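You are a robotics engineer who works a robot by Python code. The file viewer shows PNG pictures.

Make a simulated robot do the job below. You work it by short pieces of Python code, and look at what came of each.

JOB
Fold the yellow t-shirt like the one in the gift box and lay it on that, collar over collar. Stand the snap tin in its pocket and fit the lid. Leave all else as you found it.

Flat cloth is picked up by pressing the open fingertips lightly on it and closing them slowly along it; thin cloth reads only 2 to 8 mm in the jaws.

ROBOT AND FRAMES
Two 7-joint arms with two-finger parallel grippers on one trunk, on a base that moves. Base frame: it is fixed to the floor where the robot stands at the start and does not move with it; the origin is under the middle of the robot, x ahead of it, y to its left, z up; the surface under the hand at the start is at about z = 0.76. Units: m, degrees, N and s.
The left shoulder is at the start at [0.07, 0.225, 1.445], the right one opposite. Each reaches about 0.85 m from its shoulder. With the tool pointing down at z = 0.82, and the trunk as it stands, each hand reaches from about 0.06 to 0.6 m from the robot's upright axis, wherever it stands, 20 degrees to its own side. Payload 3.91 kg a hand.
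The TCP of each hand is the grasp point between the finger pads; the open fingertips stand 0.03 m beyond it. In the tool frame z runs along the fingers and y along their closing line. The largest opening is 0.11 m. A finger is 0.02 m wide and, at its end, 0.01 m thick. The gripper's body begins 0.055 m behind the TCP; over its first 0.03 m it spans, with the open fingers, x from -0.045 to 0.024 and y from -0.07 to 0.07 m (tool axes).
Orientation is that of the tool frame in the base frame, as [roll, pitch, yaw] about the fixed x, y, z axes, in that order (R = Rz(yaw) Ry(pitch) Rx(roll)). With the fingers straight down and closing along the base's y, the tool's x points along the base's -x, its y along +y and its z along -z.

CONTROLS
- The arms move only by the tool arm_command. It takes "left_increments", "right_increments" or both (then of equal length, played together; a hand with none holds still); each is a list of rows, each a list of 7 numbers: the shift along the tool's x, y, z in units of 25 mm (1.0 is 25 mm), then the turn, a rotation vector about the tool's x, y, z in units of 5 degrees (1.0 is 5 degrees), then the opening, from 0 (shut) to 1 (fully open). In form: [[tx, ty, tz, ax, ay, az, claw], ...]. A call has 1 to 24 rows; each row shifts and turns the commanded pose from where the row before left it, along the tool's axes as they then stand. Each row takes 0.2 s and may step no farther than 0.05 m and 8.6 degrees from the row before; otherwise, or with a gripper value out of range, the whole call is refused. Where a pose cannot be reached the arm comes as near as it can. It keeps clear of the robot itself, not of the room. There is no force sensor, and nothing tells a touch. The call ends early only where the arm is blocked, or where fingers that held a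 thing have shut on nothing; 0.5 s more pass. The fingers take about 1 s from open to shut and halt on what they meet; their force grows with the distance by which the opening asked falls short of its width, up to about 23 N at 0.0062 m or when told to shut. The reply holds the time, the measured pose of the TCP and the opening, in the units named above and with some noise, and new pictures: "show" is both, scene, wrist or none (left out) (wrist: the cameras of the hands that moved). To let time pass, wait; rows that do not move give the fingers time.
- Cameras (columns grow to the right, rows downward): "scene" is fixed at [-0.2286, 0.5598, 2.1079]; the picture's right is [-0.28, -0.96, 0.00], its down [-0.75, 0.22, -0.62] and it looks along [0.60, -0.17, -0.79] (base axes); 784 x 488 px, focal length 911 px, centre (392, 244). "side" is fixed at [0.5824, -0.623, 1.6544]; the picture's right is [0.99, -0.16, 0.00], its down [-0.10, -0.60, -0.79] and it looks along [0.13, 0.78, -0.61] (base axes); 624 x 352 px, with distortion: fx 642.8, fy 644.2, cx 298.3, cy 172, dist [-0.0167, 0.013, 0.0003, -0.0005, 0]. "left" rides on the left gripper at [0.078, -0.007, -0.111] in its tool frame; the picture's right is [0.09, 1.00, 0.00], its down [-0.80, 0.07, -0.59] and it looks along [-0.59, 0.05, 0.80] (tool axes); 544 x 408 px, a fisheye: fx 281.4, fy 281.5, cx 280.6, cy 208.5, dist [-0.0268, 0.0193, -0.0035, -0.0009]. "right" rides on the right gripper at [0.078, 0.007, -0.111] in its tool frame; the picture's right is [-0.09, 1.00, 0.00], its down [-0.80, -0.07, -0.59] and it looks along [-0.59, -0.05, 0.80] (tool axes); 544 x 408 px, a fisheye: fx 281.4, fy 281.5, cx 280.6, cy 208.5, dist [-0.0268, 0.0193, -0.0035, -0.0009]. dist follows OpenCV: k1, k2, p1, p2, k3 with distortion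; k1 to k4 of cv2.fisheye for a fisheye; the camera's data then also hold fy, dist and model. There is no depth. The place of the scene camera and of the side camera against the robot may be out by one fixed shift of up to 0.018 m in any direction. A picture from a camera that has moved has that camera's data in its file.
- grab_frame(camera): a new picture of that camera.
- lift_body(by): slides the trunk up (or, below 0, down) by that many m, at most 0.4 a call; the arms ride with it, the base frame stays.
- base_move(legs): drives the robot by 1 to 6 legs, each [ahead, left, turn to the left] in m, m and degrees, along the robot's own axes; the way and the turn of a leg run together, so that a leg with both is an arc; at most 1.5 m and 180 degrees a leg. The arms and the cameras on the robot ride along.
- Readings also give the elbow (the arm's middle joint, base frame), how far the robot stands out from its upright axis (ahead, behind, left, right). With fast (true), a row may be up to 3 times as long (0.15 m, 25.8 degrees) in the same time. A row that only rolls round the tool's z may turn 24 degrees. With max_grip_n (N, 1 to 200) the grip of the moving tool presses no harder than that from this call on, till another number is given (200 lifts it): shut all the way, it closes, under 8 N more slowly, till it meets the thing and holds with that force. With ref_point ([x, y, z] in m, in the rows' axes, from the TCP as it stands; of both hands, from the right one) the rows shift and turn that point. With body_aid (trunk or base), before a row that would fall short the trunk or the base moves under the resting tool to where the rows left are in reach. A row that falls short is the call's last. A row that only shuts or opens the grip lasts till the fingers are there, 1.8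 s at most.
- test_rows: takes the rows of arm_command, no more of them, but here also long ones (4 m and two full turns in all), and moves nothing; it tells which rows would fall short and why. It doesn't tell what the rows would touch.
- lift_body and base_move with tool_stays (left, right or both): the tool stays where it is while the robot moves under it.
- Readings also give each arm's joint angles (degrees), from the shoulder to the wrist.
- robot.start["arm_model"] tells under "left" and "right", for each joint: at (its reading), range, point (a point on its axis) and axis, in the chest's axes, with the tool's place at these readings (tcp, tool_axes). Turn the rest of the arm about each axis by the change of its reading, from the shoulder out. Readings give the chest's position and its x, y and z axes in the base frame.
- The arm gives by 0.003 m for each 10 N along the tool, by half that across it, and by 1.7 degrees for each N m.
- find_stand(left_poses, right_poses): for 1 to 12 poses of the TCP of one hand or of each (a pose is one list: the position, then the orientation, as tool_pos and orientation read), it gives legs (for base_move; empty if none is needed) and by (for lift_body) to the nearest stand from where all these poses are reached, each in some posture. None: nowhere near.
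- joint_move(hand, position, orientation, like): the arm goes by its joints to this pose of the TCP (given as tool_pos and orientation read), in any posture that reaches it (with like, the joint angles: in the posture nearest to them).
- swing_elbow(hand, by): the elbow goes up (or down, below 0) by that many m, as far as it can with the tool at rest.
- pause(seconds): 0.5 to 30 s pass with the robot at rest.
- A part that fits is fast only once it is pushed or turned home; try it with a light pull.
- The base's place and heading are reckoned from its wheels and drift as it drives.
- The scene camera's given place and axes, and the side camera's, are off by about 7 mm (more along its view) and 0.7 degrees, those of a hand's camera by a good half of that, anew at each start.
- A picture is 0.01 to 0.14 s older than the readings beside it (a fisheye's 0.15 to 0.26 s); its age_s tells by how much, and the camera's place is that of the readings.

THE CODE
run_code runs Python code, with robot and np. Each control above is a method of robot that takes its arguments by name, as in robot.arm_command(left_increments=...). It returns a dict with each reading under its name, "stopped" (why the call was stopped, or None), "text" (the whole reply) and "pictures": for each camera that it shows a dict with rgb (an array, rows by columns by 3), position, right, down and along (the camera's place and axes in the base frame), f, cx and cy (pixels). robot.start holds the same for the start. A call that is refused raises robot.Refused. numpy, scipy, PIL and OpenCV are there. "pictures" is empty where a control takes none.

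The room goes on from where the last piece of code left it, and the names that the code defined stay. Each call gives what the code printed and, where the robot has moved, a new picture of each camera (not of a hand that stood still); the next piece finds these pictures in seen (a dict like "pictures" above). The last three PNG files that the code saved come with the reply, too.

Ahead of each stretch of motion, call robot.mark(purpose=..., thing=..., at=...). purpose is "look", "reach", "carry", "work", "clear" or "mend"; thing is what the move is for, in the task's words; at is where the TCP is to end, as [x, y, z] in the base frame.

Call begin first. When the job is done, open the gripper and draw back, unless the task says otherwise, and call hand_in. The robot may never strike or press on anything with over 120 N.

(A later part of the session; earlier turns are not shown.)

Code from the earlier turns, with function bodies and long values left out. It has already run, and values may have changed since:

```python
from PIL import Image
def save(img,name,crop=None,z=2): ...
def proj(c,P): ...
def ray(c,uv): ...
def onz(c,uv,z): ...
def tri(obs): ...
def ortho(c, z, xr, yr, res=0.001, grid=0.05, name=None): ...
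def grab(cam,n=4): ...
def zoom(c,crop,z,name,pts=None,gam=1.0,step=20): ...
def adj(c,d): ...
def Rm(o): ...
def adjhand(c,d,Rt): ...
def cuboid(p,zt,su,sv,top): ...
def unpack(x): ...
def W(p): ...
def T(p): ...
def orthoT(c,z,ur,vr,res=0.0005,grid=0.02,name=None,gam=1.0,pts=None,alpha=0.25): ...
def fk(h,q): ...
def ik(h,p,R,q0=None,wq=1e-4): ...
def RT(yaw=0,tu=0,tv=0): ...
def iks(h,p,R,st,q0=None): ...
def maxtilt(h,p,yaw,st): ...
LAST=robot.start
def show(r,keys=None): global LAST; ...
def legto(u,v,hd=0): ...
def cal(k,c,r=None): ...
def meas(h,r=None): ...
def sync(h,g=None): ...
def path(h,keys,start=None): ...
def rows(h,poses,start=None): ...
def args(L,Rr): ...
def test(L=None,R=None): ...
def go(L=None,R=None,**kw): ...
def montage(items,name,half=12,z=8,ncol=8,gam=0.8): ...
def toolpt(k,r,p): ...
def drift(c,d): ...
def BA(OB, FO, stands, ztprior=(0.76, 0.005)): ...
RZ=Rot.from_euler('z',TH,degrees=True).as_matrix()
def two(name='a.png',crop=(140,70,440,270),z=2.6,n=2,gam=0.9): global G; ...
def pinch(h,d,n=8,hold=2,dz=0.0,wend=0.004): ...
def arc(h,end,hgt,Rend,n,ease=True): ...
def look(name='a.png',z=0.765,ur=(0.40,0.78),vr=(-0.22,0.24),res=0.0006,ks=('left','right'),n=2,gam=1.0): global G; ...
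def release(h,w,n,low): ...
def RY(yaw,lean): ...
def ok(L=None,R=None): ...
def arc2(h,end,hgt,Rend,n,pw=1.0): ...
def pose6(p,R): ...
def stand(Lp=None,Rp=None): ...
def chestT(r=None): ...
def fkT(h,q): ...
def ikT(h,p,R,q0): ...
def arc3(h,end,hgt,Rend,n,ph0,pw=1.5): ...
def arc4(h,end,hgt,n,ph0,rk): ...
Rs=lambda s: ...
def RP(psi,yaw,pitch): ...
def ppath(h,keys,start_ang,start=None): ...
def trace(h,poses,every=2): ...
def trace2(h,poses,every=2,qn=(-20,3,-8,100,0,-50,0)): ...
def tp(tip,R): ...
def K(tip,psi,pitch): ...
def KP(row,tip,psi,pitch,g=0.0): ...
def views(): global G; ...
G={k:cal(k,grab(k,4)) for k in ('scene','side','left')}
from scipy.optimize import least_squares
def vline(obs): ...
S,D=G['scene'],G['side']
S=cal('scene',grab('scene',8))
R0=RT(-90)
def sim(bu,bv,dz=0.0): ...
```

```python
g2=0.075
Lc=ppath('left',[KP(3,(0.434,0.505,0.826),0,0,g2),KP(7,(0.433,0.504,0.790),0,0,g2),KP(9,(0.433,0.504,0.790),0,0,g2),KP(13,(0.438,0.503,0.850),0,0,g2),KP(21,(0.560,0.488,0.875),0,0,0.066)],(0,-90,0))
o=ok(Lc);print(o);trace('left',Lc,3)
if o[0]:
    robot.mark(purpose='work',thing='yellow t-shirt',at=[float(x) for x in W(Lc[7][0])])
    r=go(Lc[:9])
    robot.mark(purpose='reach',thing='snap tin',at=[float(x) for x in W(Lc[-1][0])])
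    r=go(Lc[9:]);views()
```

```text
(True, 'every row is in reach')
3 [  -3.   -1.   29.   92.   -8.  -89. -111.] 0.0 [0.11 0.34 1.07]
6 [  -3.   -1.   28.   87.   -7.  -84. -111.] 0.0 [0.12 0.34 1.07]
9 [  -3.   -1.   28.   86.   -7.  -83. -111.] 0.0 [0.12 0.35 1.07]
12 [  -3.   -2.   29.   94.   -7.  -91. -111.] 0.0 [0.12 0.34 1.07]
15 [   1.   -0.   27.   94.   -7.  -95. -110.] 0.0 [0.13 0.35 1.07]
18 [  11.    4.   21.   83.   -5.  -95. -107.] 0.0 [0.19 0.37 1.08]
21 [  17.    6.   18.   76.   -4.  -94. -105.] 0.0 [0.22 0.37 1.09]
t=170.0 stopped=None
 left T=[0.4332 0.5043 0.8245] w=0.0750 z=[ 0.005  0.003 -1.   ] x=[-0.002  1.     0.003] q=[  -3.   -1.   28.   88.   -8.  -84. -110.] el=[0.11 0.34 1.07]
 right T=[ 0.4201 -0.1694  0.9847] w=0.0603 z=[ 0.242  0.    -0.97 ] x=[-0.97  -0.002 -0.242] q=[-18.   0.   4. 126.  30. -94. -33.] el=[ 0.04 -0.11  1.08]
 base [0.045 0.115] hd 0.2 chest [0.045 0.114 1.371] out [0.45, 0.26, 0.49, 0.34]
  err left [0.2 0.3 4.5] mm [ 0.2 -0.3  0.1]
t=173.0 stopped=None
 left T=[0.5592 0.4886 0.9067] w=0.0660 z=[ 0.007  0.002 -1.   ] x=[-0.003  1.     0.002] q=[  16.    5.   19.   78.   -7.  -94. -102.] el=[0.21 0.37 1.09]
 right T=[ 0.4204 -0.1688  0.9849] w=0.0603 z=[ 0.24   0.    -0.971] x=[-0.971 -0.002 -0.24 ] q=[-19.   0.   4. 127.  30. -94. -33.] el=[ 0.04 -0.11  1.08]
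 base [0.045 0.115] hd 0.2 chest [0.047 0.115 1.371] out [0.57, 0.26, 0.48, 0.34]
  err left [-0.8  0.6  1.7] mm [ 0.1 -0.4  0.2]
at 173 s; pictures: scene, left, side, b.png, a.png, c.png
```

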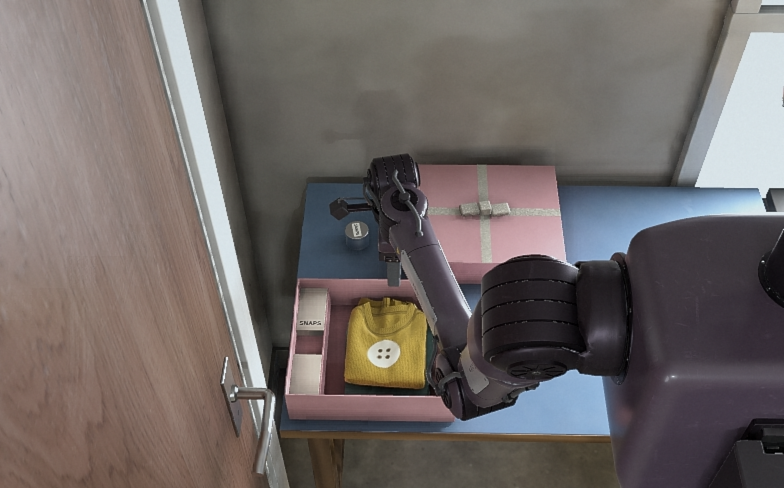

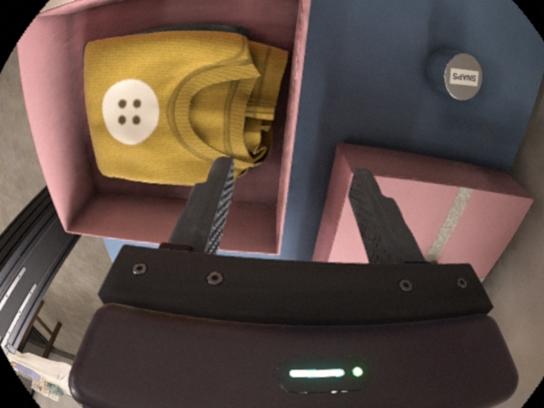

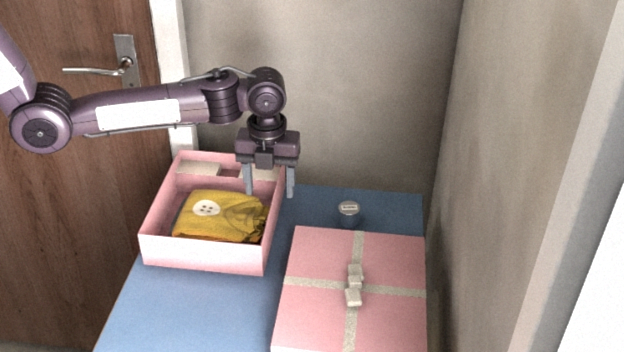

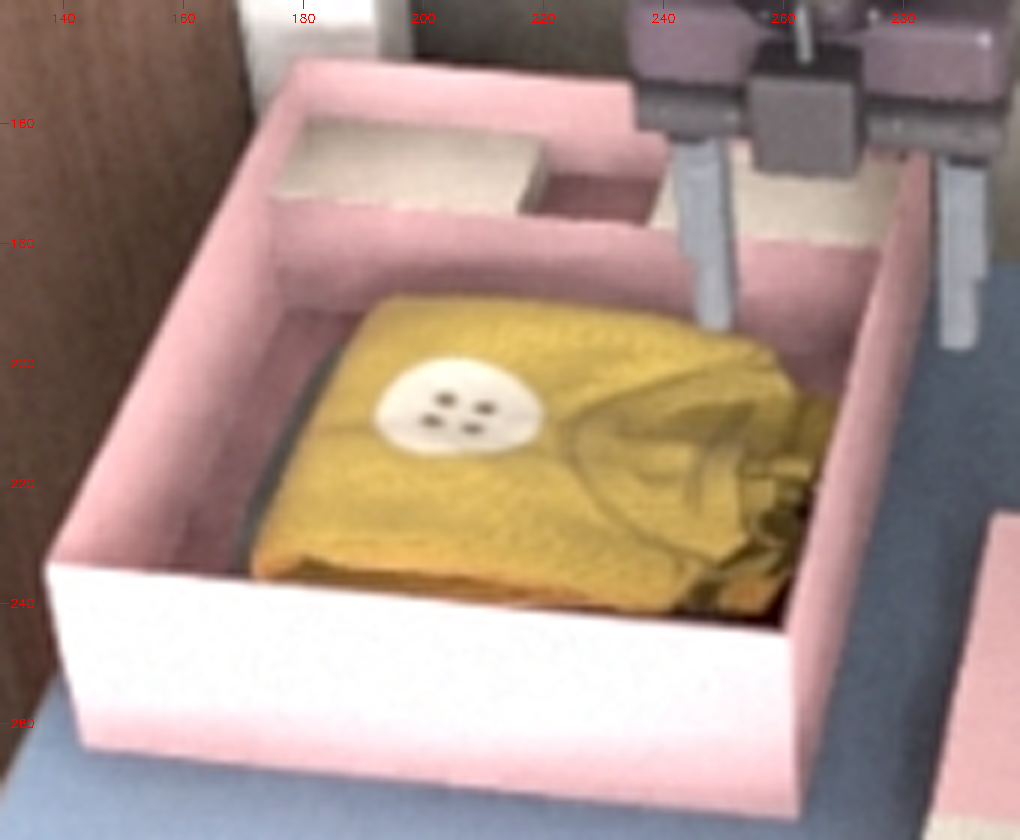

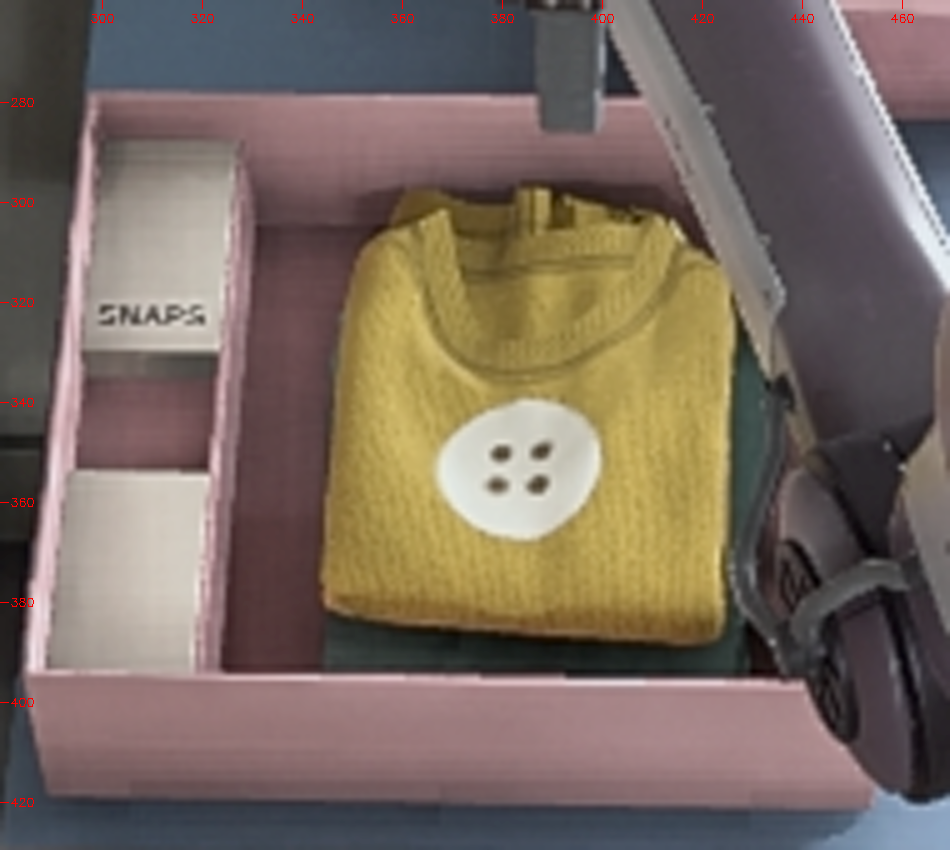

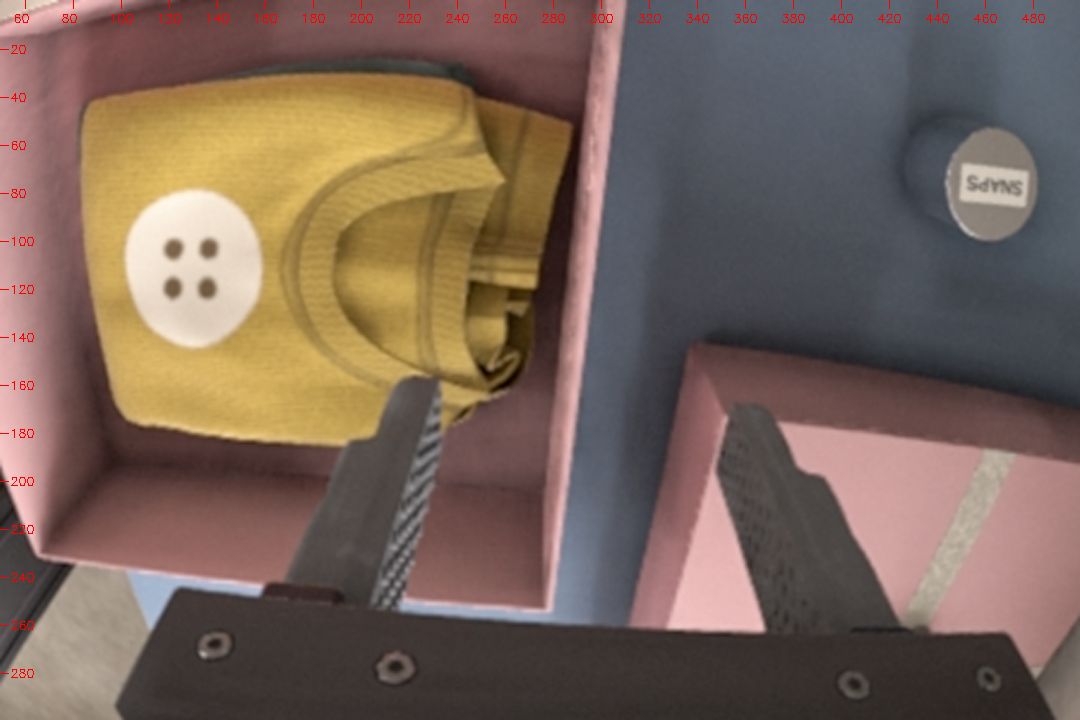

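```python
GB0={k:cal(k,grab(k,4)) for k in ('scene','side','left')}
leg=legto(0.135,0.190,0.2);print(leg)
robot.mark(purpose='reach',thing='snap tin',at=[float(x) for x in W([0.65,0.563,0.906])])
r=robot.base_move(legs=[leg]);show(r);sync('left',0.066);sync('right',0.06)
G={k:cal(k,grab(k,4)) for k in ('scene','side','left')}
a=[orthoT(c,0.7945,(0.66,0.76),(0.51,0.61),res=0.0002,gam=0.8,grid=0.01) for c in (GB0['left'],G['left'])]
Image.fromarray(np.hstack(a)).save('a.png')
```

```text
[0.08997956308654351, 0.0743602120257862, 0.0]
t=174.8 stopped=None
 left T=[0.6492 0.5631 0.9065] w=0.0660 z=[ 0.007  0.002 -1.   ] x=[-0.003  1.     0.002] q=[  16.    5.   19.   78.   -7.  -94. -102.] el=[0.3  0.45 1.09]
 right T=[ 0.5106 -0.0941  0.9851] w=0.0603 z=[ 0.24  -0.001 -0.971] x=[-0.971 -0.002 -0.24 ] q=[-19.   0.   4. 127.  30. -94. -33.] el=[ 0.13 -0.04  1.08]
 base [0.134 0.189] hd 0.0 chest [0.137 0.19  1.371] out [0.57, 0.26, 0.48, 0.34]
at 175 s; pictures: scene, right, left, side, a.png
```

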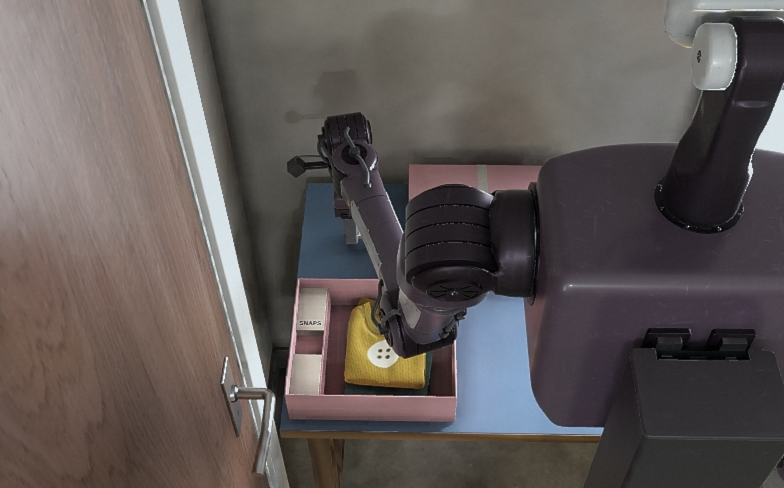

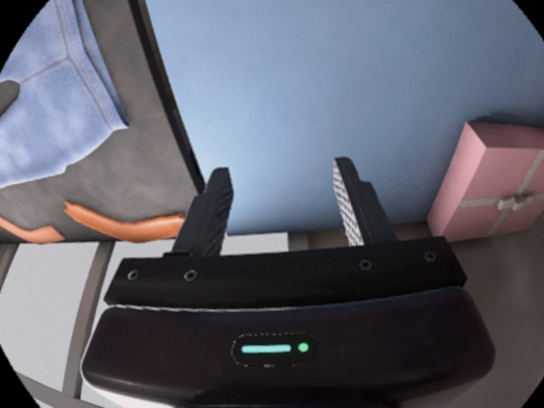

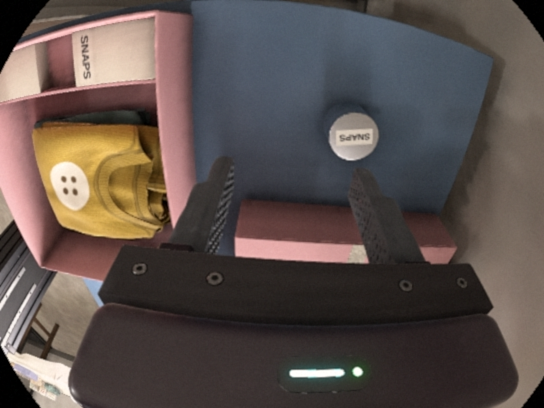

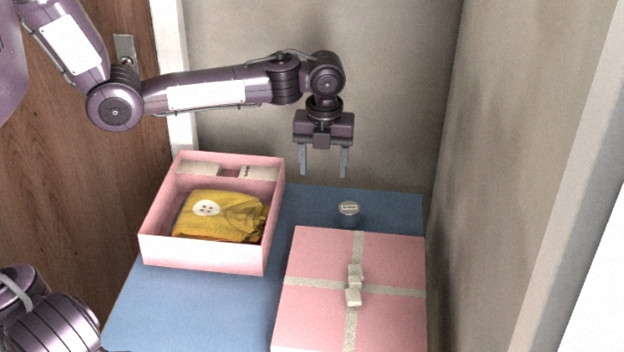

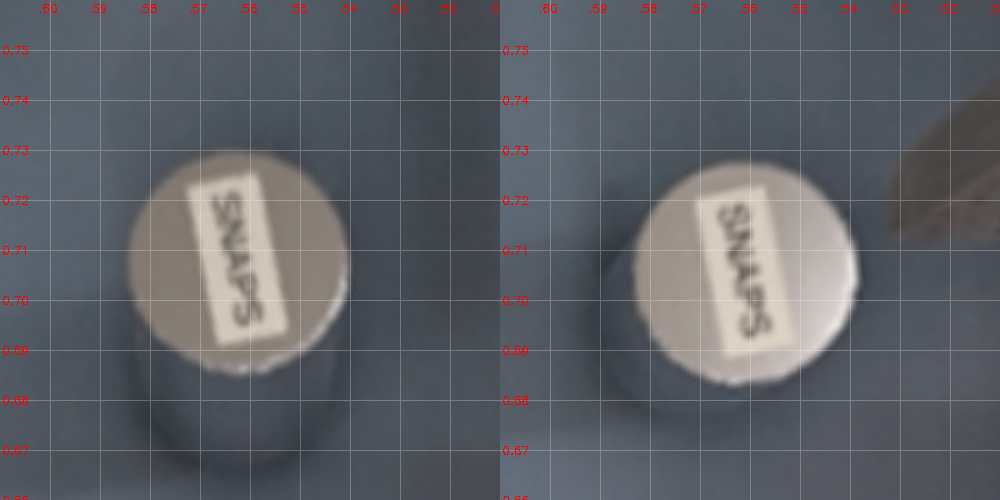

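```python
GB1=dict(G)
Lc=path('left',[(4,(0.697,0.561,0.875),R0,0.066),(7,(0.7055,0.561,0.842),R0,0.066)])
o=ok(Lc);print(o)
if o[0]:
    robot.mark(purpose='reach',thing='snap tin',at=[float(x) for x in W([0.7055,0.561,0.81])])
    r=go(Lc)
    G={k:cal(k,grab(k,4)) for k in ('side','left')};GB2=dict(G)
    a=[orthoT(c,0.7945,(0.66,0.76),(0.51,0.61),res=0.0002,gam=0.8,grid=0.01) for c in (GB1['left'],G['left'])]
    Image.fromarray(np.hstack(a)).save('a.png')
    zoom(G['side'],(300,150,400,250),8,'b.png',gam=0.8)
```

```text
(True, 'every row is in reach')
t=176.5 stopped=None
 left T=[0.7061 0.5607 0.8421] w=0.0660 z=[-0. -0. -1.] x=[-0.002  1.     0.   ] q=[  30.    9.   14.   48.   -6.  -78. -100.] el=[0.37 0.47 1.12]
 right T=[ 0.5106 -0.0945  0.9848] w=0.0603 z=[ 0.24   0.    -0.971] x=[-0.971 -0.002 -0.24 ] q=[-19.   0.   4. 127.  30. -94. -33.] el=[ 0.13 -0.04  1.08]
 base [0.134 0.189] hd 0.0 chest [0.137 0.19  1.371] out [0.63, 0.26, 0.48, 0.34]
  err left [ 0.6 -0.3  0.1] mm [-0.   0.   0.1]
at 177 s; pictures: scene, left, side, a.png, b.png
```

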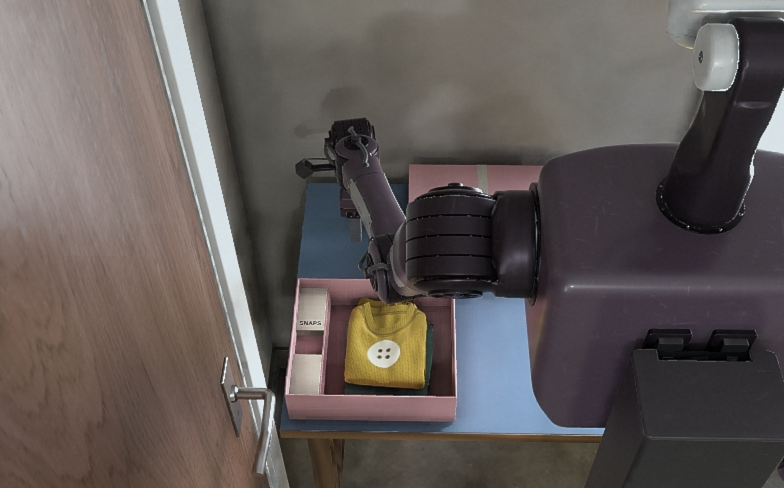

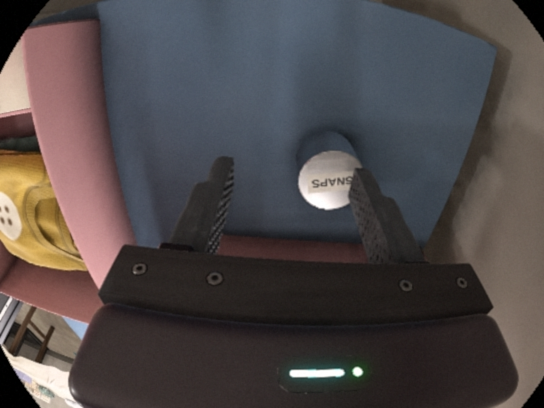

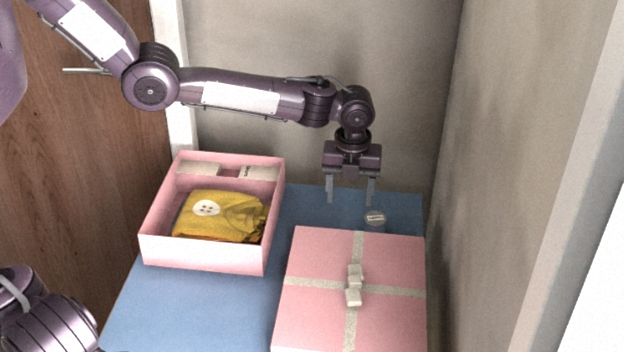

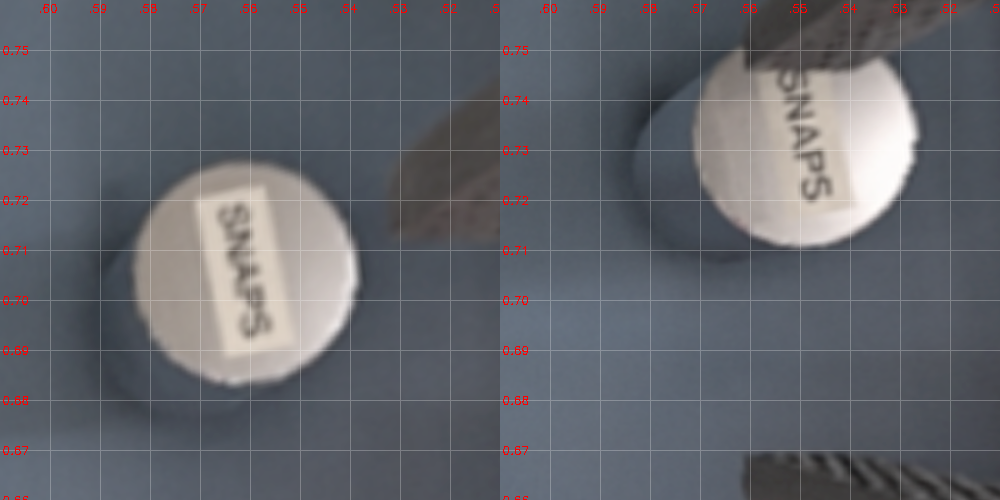

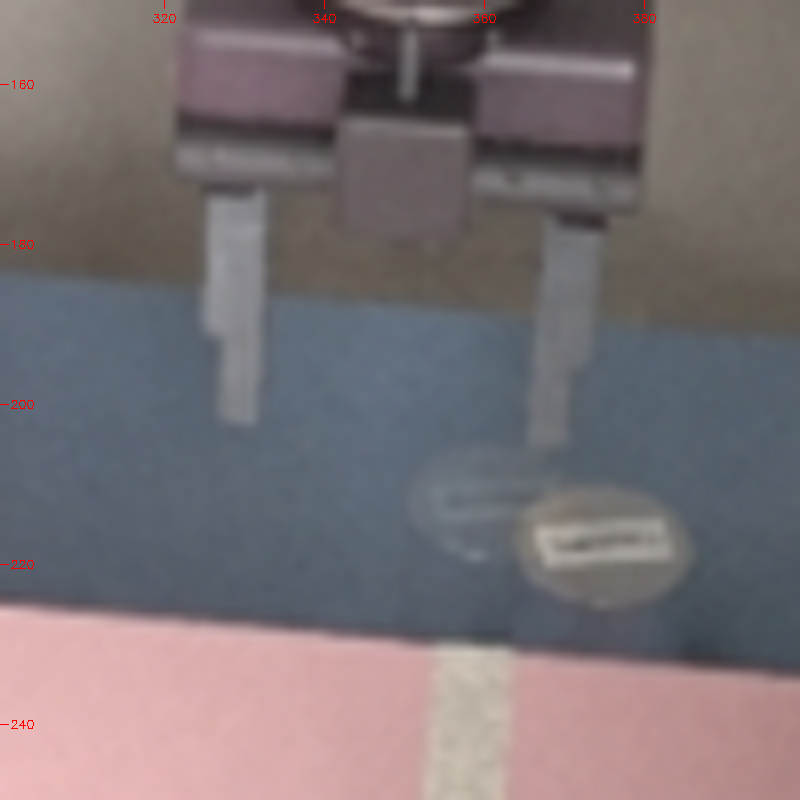

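```python
G={k:cal(k,grab(k,4)) for k in ('scene','side','left')};GB3=dict(G)
a=[orthoT(c,0.7945,(0.68,0.80),(0.49,0.61),res=0.0002,gam=0.8,grid=0.01) for c in (GB2['left'],G['left'])]
Image.fromarray(np.hstack(a)).save('a.png')
zoom(G['side'],(300,150,420,250),8,'b.png',gam=0.8)
d=np.abs(G['side']['rgb'].astype(int)-GB0['side']['rgb'].astype(int)).max(2)
Image.fromarray(np.clip(d*4,0,255).astype(np.uint8)).resize((1248,704)).save('c.png')
```

```text
at 177 s; pictures: a.png, b.png, c.png
```

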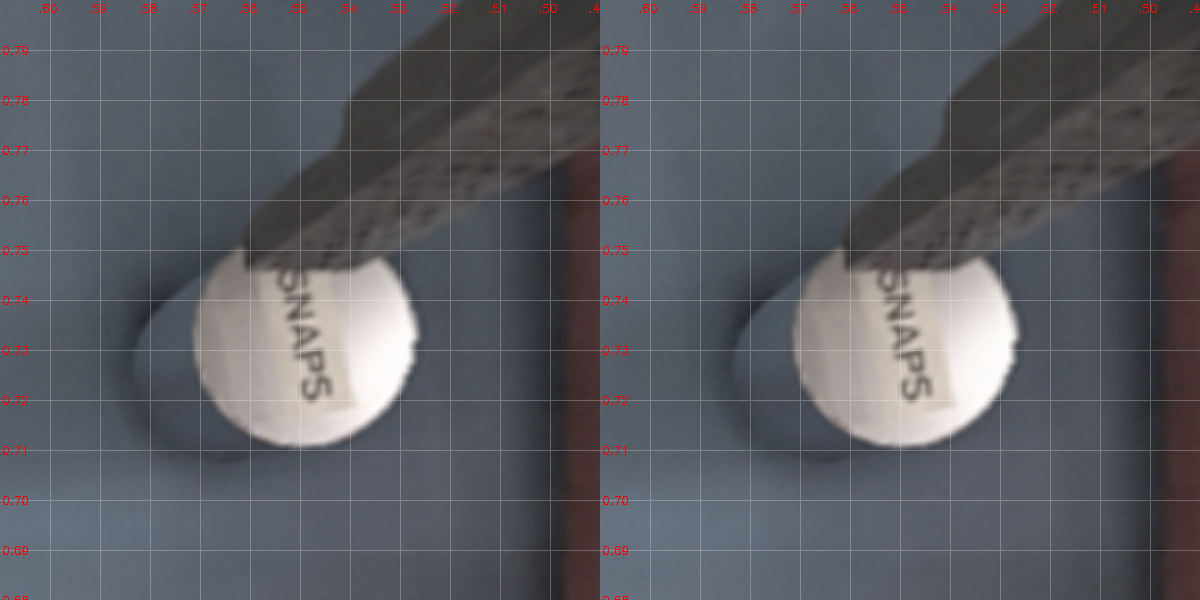

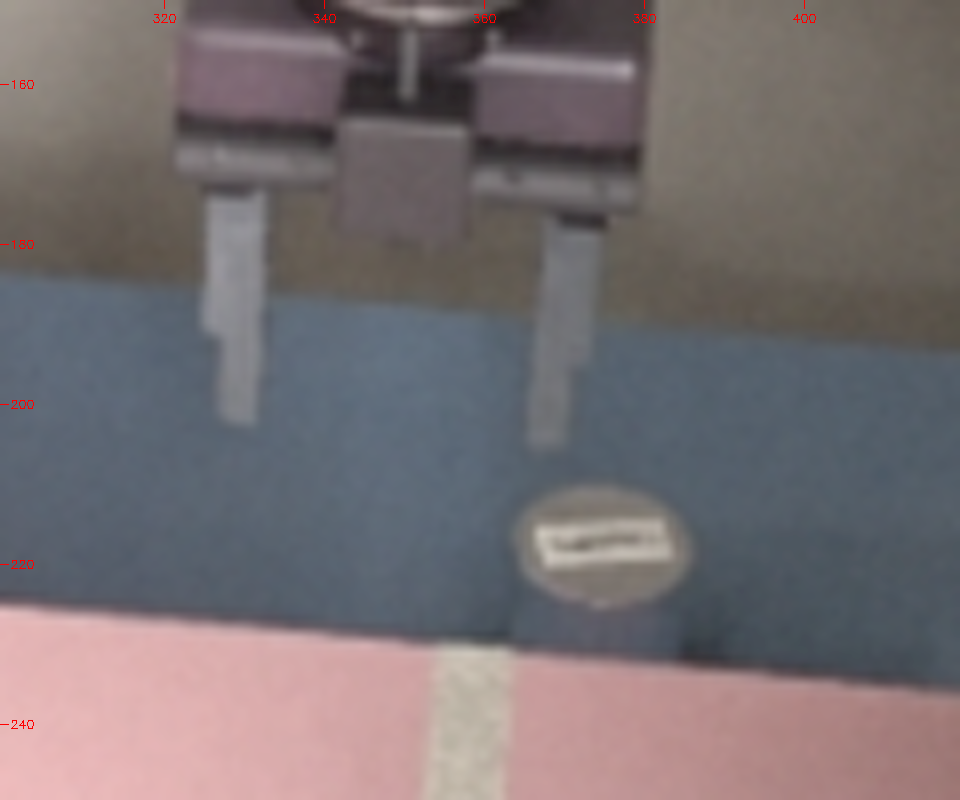

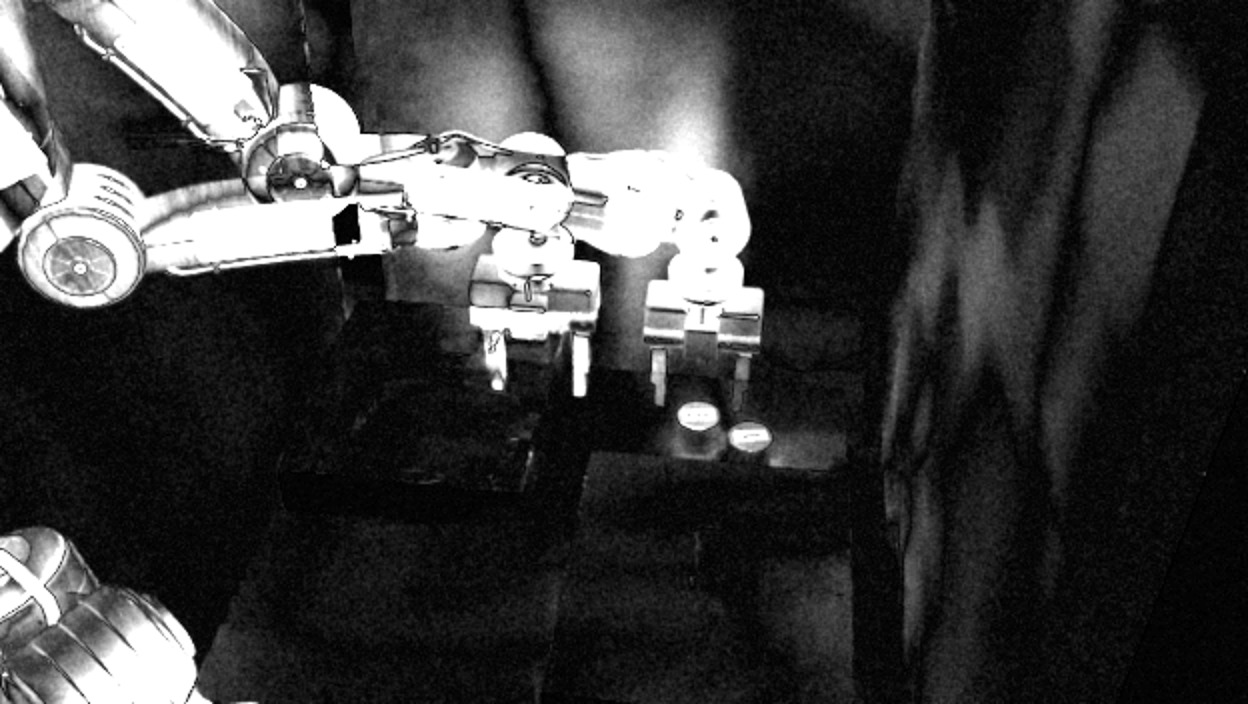

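```python
r=robot.pause(seconds=0.6);show(r)
G={k:cal(k,grab(k,4)) for k in ('scene','side','left')};GB3=dict(G)
a=[orthoT(c,0.7945,(0.68,0.80),(0.49,0.61),res=0.0002,gam=0.8,grid=0.01) for c in (G['side'],G['left'])]
Image.fromarray(np.hstack(a)).save('a.png')
print(T(onz(G['side'],(374.5,217.5),0.7945)),T(onz(GB0['side'],(348.7,207.8),0.7945)))
```

```text
t=177.2 stopped=None
 left T=[0.7057 0.5602 0.8424] w=0.0660 z=[ 0.002  0.    -1.   ] x=[-0.002  1.    -0.   ] q=[  30.    9.   14.   48.   -6.  -78. -100.] el=[0.37 0.47 1.12]
 right T=[ 0.5104 -0.0946  0.9849] w=0.0603 z=[ 0.24   0.    -0.971] x=[-0.971 -0.002 -0.24 ] q=[-19.   0.   4. 127.  30. -94. -33.] el=[ 0.13 -0.04  1.08]
 base [0.134 0.189] hd 0.0 chest [0.137 0.19  1.371] out [0.63, 0.26, 0.47, 0.34]
[0.7613 0.5379 0.7945] [0.7082 0.5605 0.7945]
at 177 s; pictures: scene, side, a.png
```

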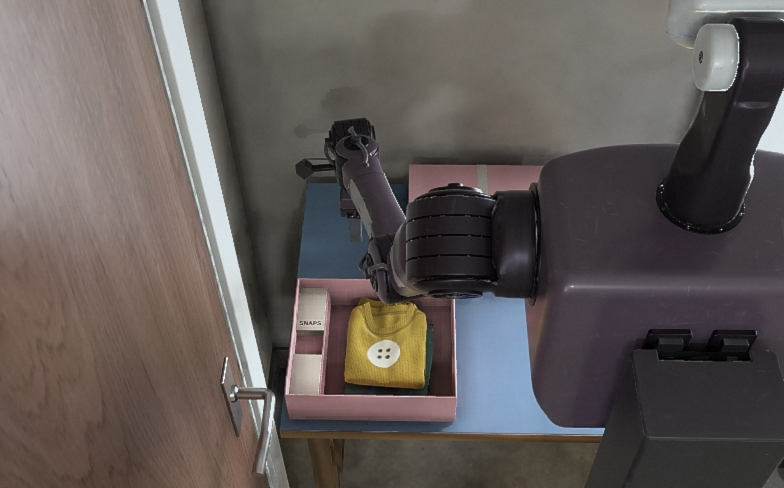

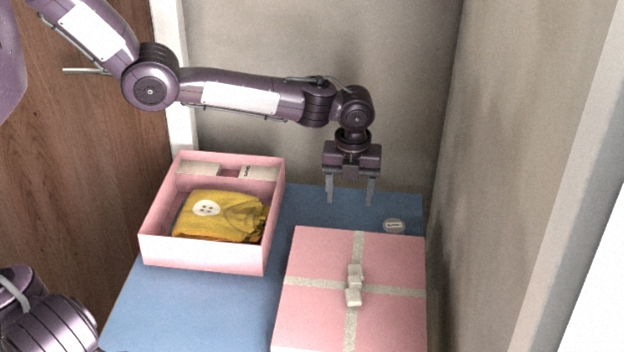

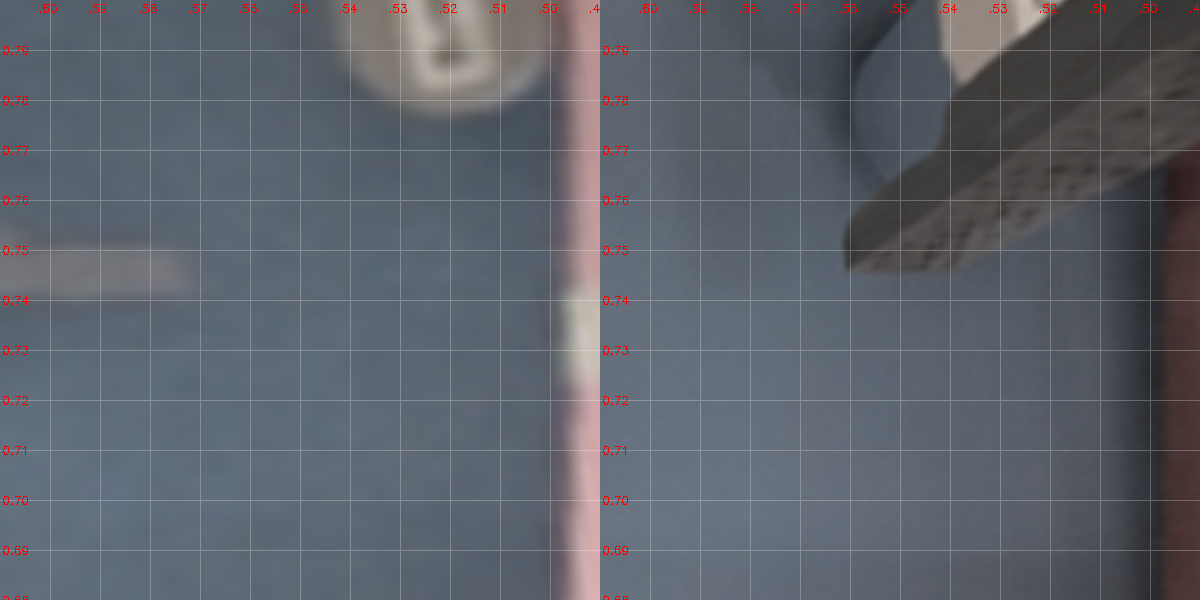

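```python
r=robot.pause(seconds=1.0);show(r)
G={k:cal(k,grab(k,4)) for k in ('scene','side','left')};GB4=dict(G)
a=[orthoT(c,0.7945,(0.75,0.87),(0.46,0.58),res=0.0003,gam=0.8,grid=0.01) for c in (GB3['side'],G['side'],G['left'])]
Image.fromarray(np.hstack(a)).save('a.png')
zoom(G['left'],(280,80,520,280),4,'b.png',gam=0.8)
```

```text
t=178.2 stopped=None
 left T=[0.7059 0.5608 0.8422] w=0.0660 z=[ 0.002  0.    -1.   ] x=[-0.002  1.    -0.   ] q=[  30.    9.   14.   48.   -6.  -78. -100.] el=[0.37 0.47 1.12]
 right T=[ 0.5104 -0.0946  0.9849] w=0.0603 z=[ 0.24   0.    -0.971] x=[-0.971 -0.002 -0.24 ] q=[-19.   0.   4. 127.  30. -94. -33.] el=[ 0.13 -0.04  1.08]
 base [0.134 0.189] hd 0.0 chest [0.137 0.19  1.371] out [0.63, 0.26, 0.48, 0.34]
at 178 s; pictures: scene, side, a.png, b.png
```

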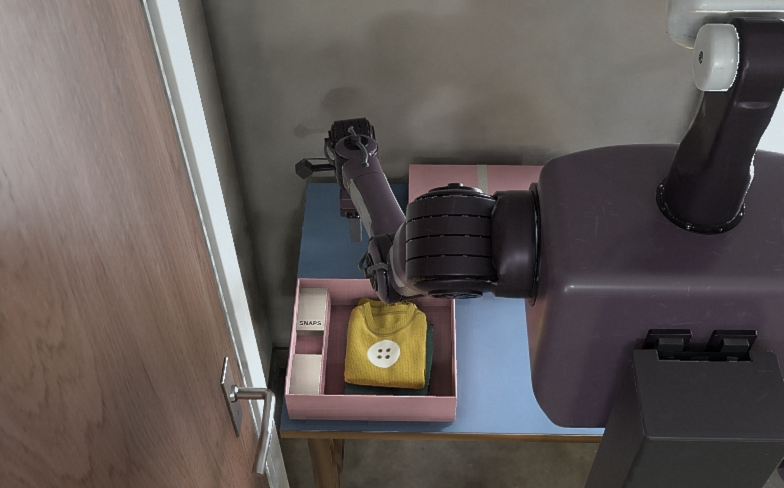

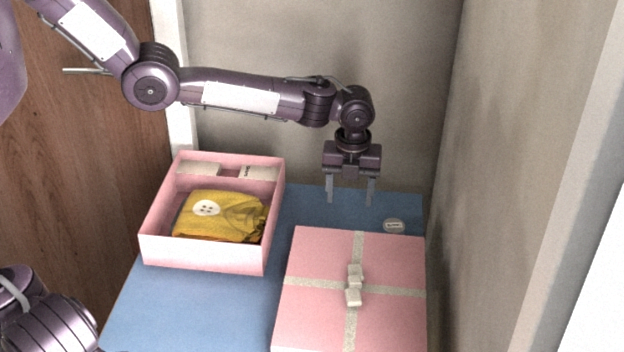

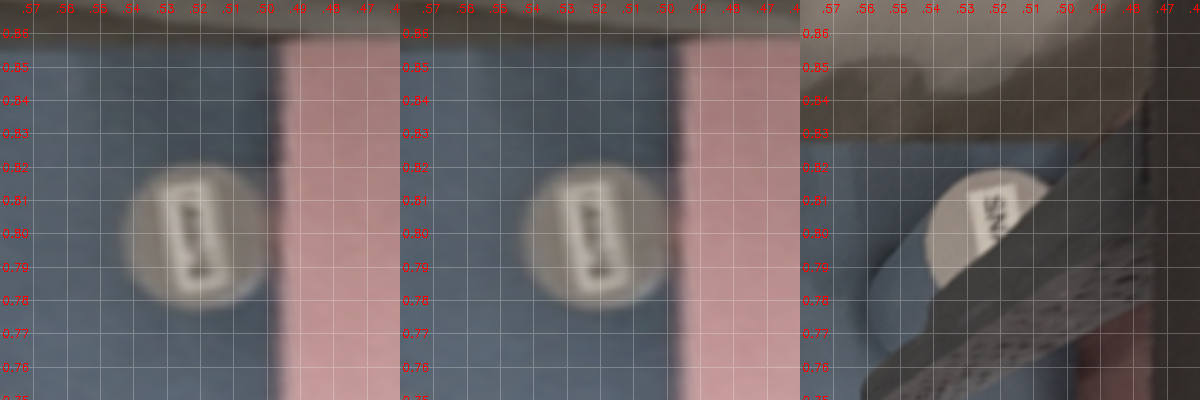

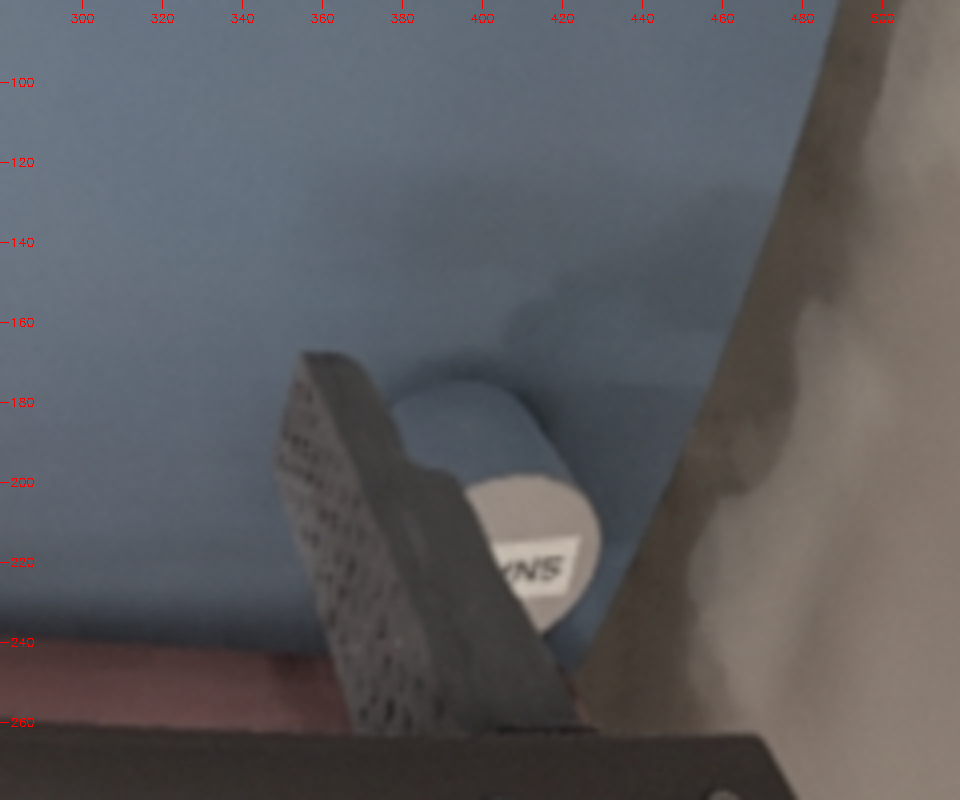

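```python
pc,Rc=meas('left');c0=G['left']
def camat(p,z,x):
    z=np.array(z)/np.linalg.norm(z);x=np.array(x)-z*(z@np.array(x));x/=np.linalg.norm(x);R=np.stack([x,np.cross(z,x),z],1)
    D_=RZ@R@Rc.T@RZ.T;c=dict(c0);c['position']=W(p)+D_@(c0['position']-W(pc))
    for k in('right','down','along'):c[k]=D_@np.array(c0[k])
    return c
c149=camat((0.3761,0.4978,0.9806),(0.042,0.002,-0.999),(0.002,1,0.002));c142=camat((0.4028,0.247,0.9829),(0.166,-0.036,-0.985),(0.193,0.981,-0.003))
for nm,a,b in [('estop',(141.5,120),(96,77)),('col FL',(152,148),(112,104)),('col FR',(158,190),(124,147)),('dot',(156.5,212),(132,179))]:
    Pt,res=tri([(c149,a),(c142,b)]);print(nm,T(Pt)-[0.045,0.115,0],res)
zb=T(Pt)[2]
for uv in [(135,92),(172,103),(192,173),(174,186),(142,191),(106,182),(68,125),(77,72)]:print(uv,np.round(T(onz(c142,uv,zb))-[0.045,0.115,0],3))
def sim(bu,bv,dz=0.0):
    off=np.array([bu-0.134,bv-0.189,dz]);q=np.array(LAST['left_joint angles'])
    way=[('tin',(0.797,0.52,0.810)),('tin lift',(0.75,0.54,0.89)),('over pk',(0.443,0.629,0.89)),('pk',(0.443,0.629,0.845)),('up',(0.46,0.62,0.89)),('lid up',(0.731,0.326,0.89)),('lid',(0.731,0.326,0.853)),('lid lift',(0.731,0.326,0.945)),('over box',(0.4436,0.521,0.945)),('on box',(0.4436,0.521,0.872))]
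    prev=pc.copy();print('base',bu,bv,dz)
    for nm,p in way:
        p=np.array(p)-off
        for s in np.linspace(0.2,1,5): q,e=ikT('left',prev+(p-prev)*s,R0,q)
        prev=p;print('  %-9s'%nm,np.round(q),round(e,4),np.round(fkT('left',q)[2][3]+off,2))
sim(0.205,0.19);sim(0.215,0.19)
print([j['range'] for j in robot.start['arm_model']['left']['joints']] if 'joints' in robot.start['arm_model']['left'] else robot.start['arm_model']['left'])
```

```text
estop [-0.0822  0.1845  0.2582] [array([-0.,  0.]), array([-0.,  0.])]
col FL [-0.054   0.0848  0.2625] [array([-0.,  0.]), array([-0.1,  0. ])]
col FR [-0.0309 -0.0434  0.3244] [array([-0.6,  0.2]), array([ 0.6, -0.4])]
dot [-0.0821 -0.1869  0.2601] [array([-0.,  0.]), array([-0.,  0.])]
(135, 92) [0.031 0.098 0.26 ]
(172, 103) [0.135 0.032 0.26 ]
(192, 173) [ 0.135 -0.217  0.26 ]
(174, 186) [ 0.059 -0.251  0.26 ]
(142, 191) [-0.064 -0.242  0.26 ]
(106, 182) [-0.187 -0.172  0.26 ]
(68, 125) [-0.242  0.071  0.26 ]
(77, 72) [-0.142  0.224  0.26 ]
base 0.205 0.19 0.0
  tin       [ 39.   8.   8.  28.  -2. -68. -99.] 0.0 [0.48 0.46 1.15]
  tin lift  [  22.    6.   15.   67.   -6.  -90. -100.] 0.0 [0.4  0.45 1.1 ]
  over pk   [ -10.  -17.   56.  113.  -18.  -93. -130.] 0.0 [0.23 0.34 1.08]
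  pk        [ -13.  -15.   53.  105.  -17.  -86. -128.] 0.0 [0.22 0.35 1.08]
  up        [ -11.  -16.   51.  112.  -16.  -93. -127.] 0.0 [0.23 0.35 1.08]
  lid up    [ 16.  -3. -10.  75.  -0. -92. -79.] 0.0 [0.38 0.39 1.09]
  lid       [ 17.  -3. -10.  68.  -0. -86. -79.] 0.0 [0.38 0.39 1.09]
  lid lift  [  17.   -3.  -10.   83.   -0. -100.  -79.] 0.0 [0.38 0.39 1.09]
  over box  [ -31.  -20.   29.  132.   -4.  -96. -120.] 0.0 [0.14 0.32 1.12]
  on box    [ -31.  -18.   28.  120.   -4.  -85. -119.] 0.0 [0.14 0.33 1.11]
base 0.215 0.19 0.0
  tin       [ 35.   7.   9.  35.  -3. -70. -99.] 0.0 [0.47 0.46 1.14]
  tin lift  [  20.    5.   15.   70.   -6.  -91. -100.] 0.0 [0.4  0.45 1.1 ]
  over pk   [ -11.  -19.   57.  114.  -18.  -93. -131.] 0.0 [0.24 0.33 1.08]
  pk        [ -13.  -16.   55.  106.  -17.  -85. -129.] 0.0 [0.23 0.35 1.08]
  up        [ -12.  -17.   53.  113.  -17.  -93. -128.] 0.0 [0.24 0.34 1.08]
  lid up    [ 14.  -3. -11.  78.  -1. -92. -78.] 0.0 [0.38 0.4  1.09]
  lid       [ 15.  -3. -11.  71.  -1. -86. -78.] 0.0 [0.38 0.4  1.09]
  lid lift  [  15.   -3.  -11.   86.   -1. -101.  -78.] 0.0 [0.38 0.39 1.09]
  over box  [ -32.  -21.   29.  133.   -3.  -95. -122.] 0.0 [0.15 0.32 1.12]
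  on box    [ -32.  -20.   29.  121.   -3.  -84. -122.] 0.0 [0.15 0.32 1.12]
{'at': [3.28, 1.52, 25.03, 92.8, 0.42, -96.39, -25.47], 'range': [[-66.0, 170.0], [-23.0, 147.0], [-147.0, 147.0], [2.0, 144.0], [-84.0, 84.0], [-115.0, 115.0], [-172.0, 172.0]], 'point': [[0.066, 0.1532, 0.0006], [0.066, 0.2232, 0.0006], [0.0714, 0.2257, -0.0892], [0.1021, 0.24, -0.2974], [0.3606, 0.361, -0.2845], [0.4278, 0.393, -0.2759], [0.428, 0.3931, -0.3309]], 'axis': [[0.0, -1.0, -0.0012], [0.9982, -0.0001, 0.06], [-0.0599, -0.0277, 0.9978], [0.4238, -0.9058, 0.0003], [-0.1041, -0.0484, 0.9934], [0.4304, -0.9026, 0.0011], [-0.0036, -0.0005, 1.0]], 'slides': [False, False, False, False, False, False, False], 'tcp': [0.4285, 0.3931, -0.4659], 'tool_axes': [[-1.0, -0.0004, -0.0036], [-0.0004, 1.0, 0.0004], [0.0036, 0.0005, -1.0]]}
at 178 s; pictures: none, as the robot has not moved
```

```python
leg=legto(0.207,0.187,0.0);print(leg)
robot.mark(purpose='reach',thing='snap tin',at=[float(x) for x in W([0.797,0.520,0.81])])
r=robot.base_move(legs=[leg]);show(r);sync('left',0.066);sync('right',0.06)
G={k:cal(k,grab(k,4)) for k in ('side','left')};GB5=dict(G)
a=[orthoT(c,0.7945,(0.75,0.87),(0.46,0.58),res=0.0002,gam=0.8,grid=0.01) for c in (G['side'],G['left'])]
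Image.fromarray(np.hstack(a)).save('a.png')
```

```text
[0.07294930236484913, -0.00210793337015073, 0.0]
t=180.0 stopped=None
 left T=[0.7799 0.5591 0.8423] w=0.0660 z=[ 0.002  0.002 -1.   ] x=[-0.002  1.     0.002] q=[  30.    9.   14.   48.   -6.  -78. -100.] el=[0.44 0.47 1.12]
 right T=[ 0.5846 -0.0965  0.985 ] w=0.0603 z=[ 0.24   0.    -0.971] x=[-0.971 -0.002 -0.24 ] q=[-19.   0.   4. 127.  30. -94. -33.] el=[ 0.2  -0.04  1.08]
 base [0.208 0.188] hd 0.0 chest [0.212 0.188 1.371] out [0.63, 0.26, 0.48, 0.34]
at 180 s; pictures: scene, right, left, side, a.png
```

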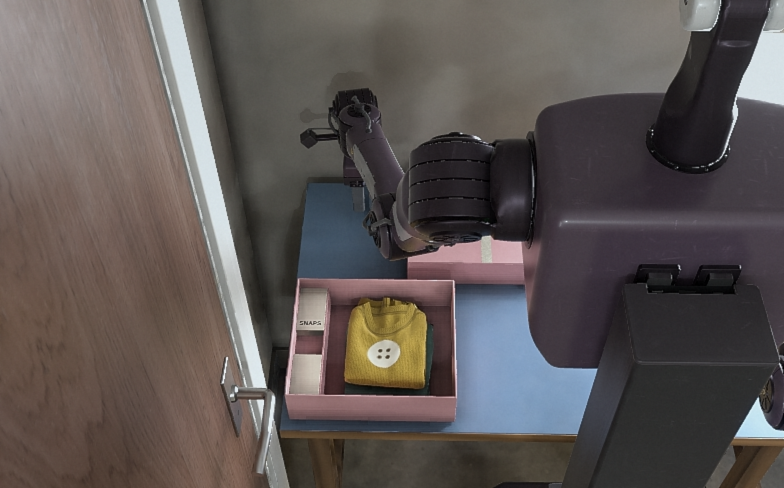

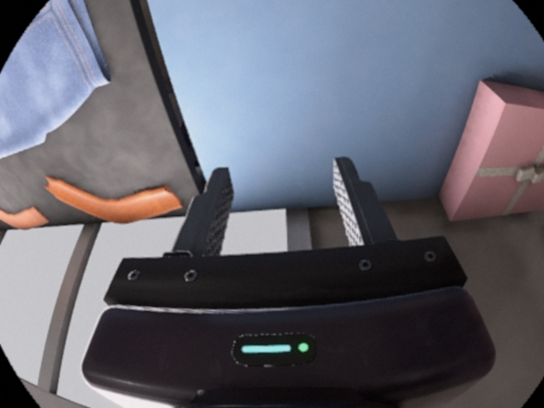

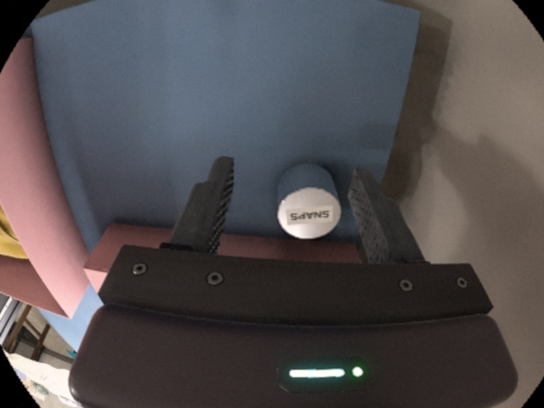

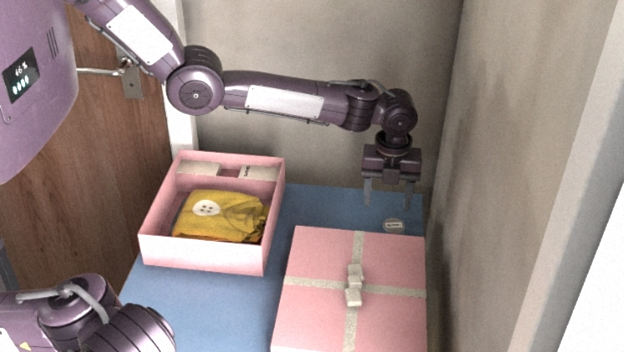

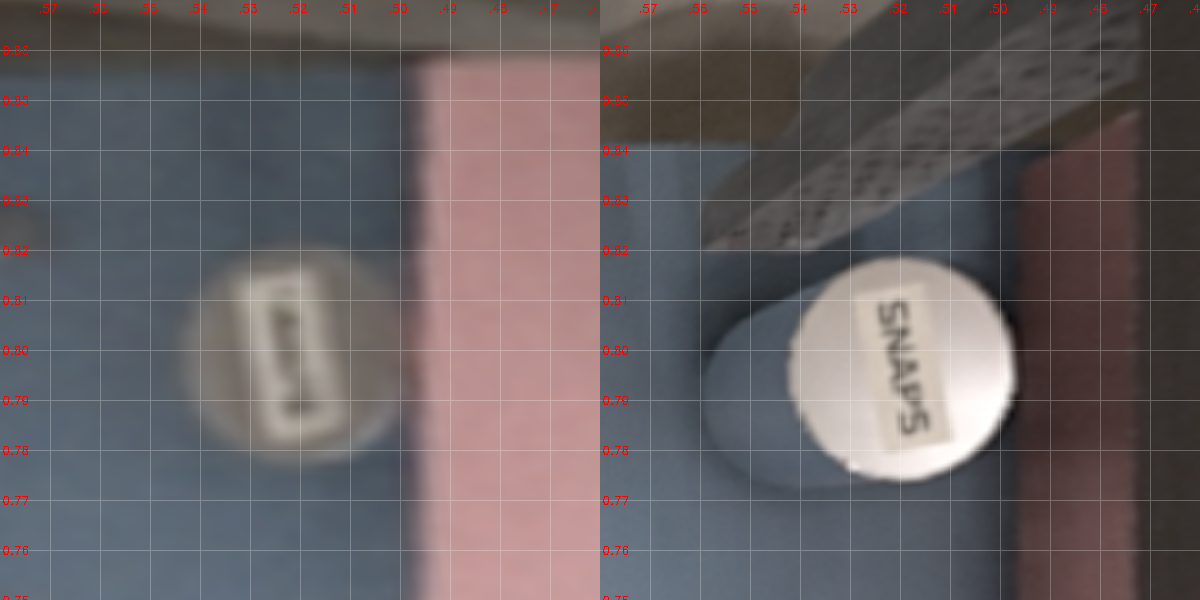

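```python
Lc=path('left',[(4,(0.7957,0.5215,0.836),R0,0.066),(8,(0.7960,0.5198,0.8112),R0,0.062)])
o=ok(Lc);print(o)
if o[0]:
    r=go(Lc)
    G={k:cal(k,grab(k,4)) for k in ('side','left')};GB6=dict(G)
    a=[orthoT(c,0.7945,(0.75,0.85),(0.47,0.57),res=0.0002,gam=0.8,grid=0.01) for c in (GB5['left'],G['left'])]
    Image.fromarray(np.hstack(a)).save('a.png')
    zoom(G['side'],(350,170,440,250),9,'b.png',gam=0.7)
```

```text
(True, 'every row is in reach')
t=181.8 stopped=None
 left T=[0.7952 0.5199 0.811 ] w=0.0630 z=[-0.002  0.002 -1.   ] x=[-0.002  1.     0.002] q=[ 36.   8.   8.  34.  -4. -71. -98.] el=[0.47 0.46 1.14]
 right T=[ 0.5844 -0.0966  0.9849] w=0.0603 z=[ 0.242  0.    -0.97 ] x=[-0.97  -0.002 -0.242] q=[-19.   0.   4. 127.  30. -94. -33.] el=[ 0.2  -0.04  1.08]
 base [0.208 0.188] hd 0.0 chest [0.211 0.188 1.371] out [0.64, 0.26, 0.44, 0.34]
  err left [-0.8  0.1 -0.2] mm [0.1 0.1 0.1]
at 182 s; pictures: scene, left, side, a.png, b.png
```

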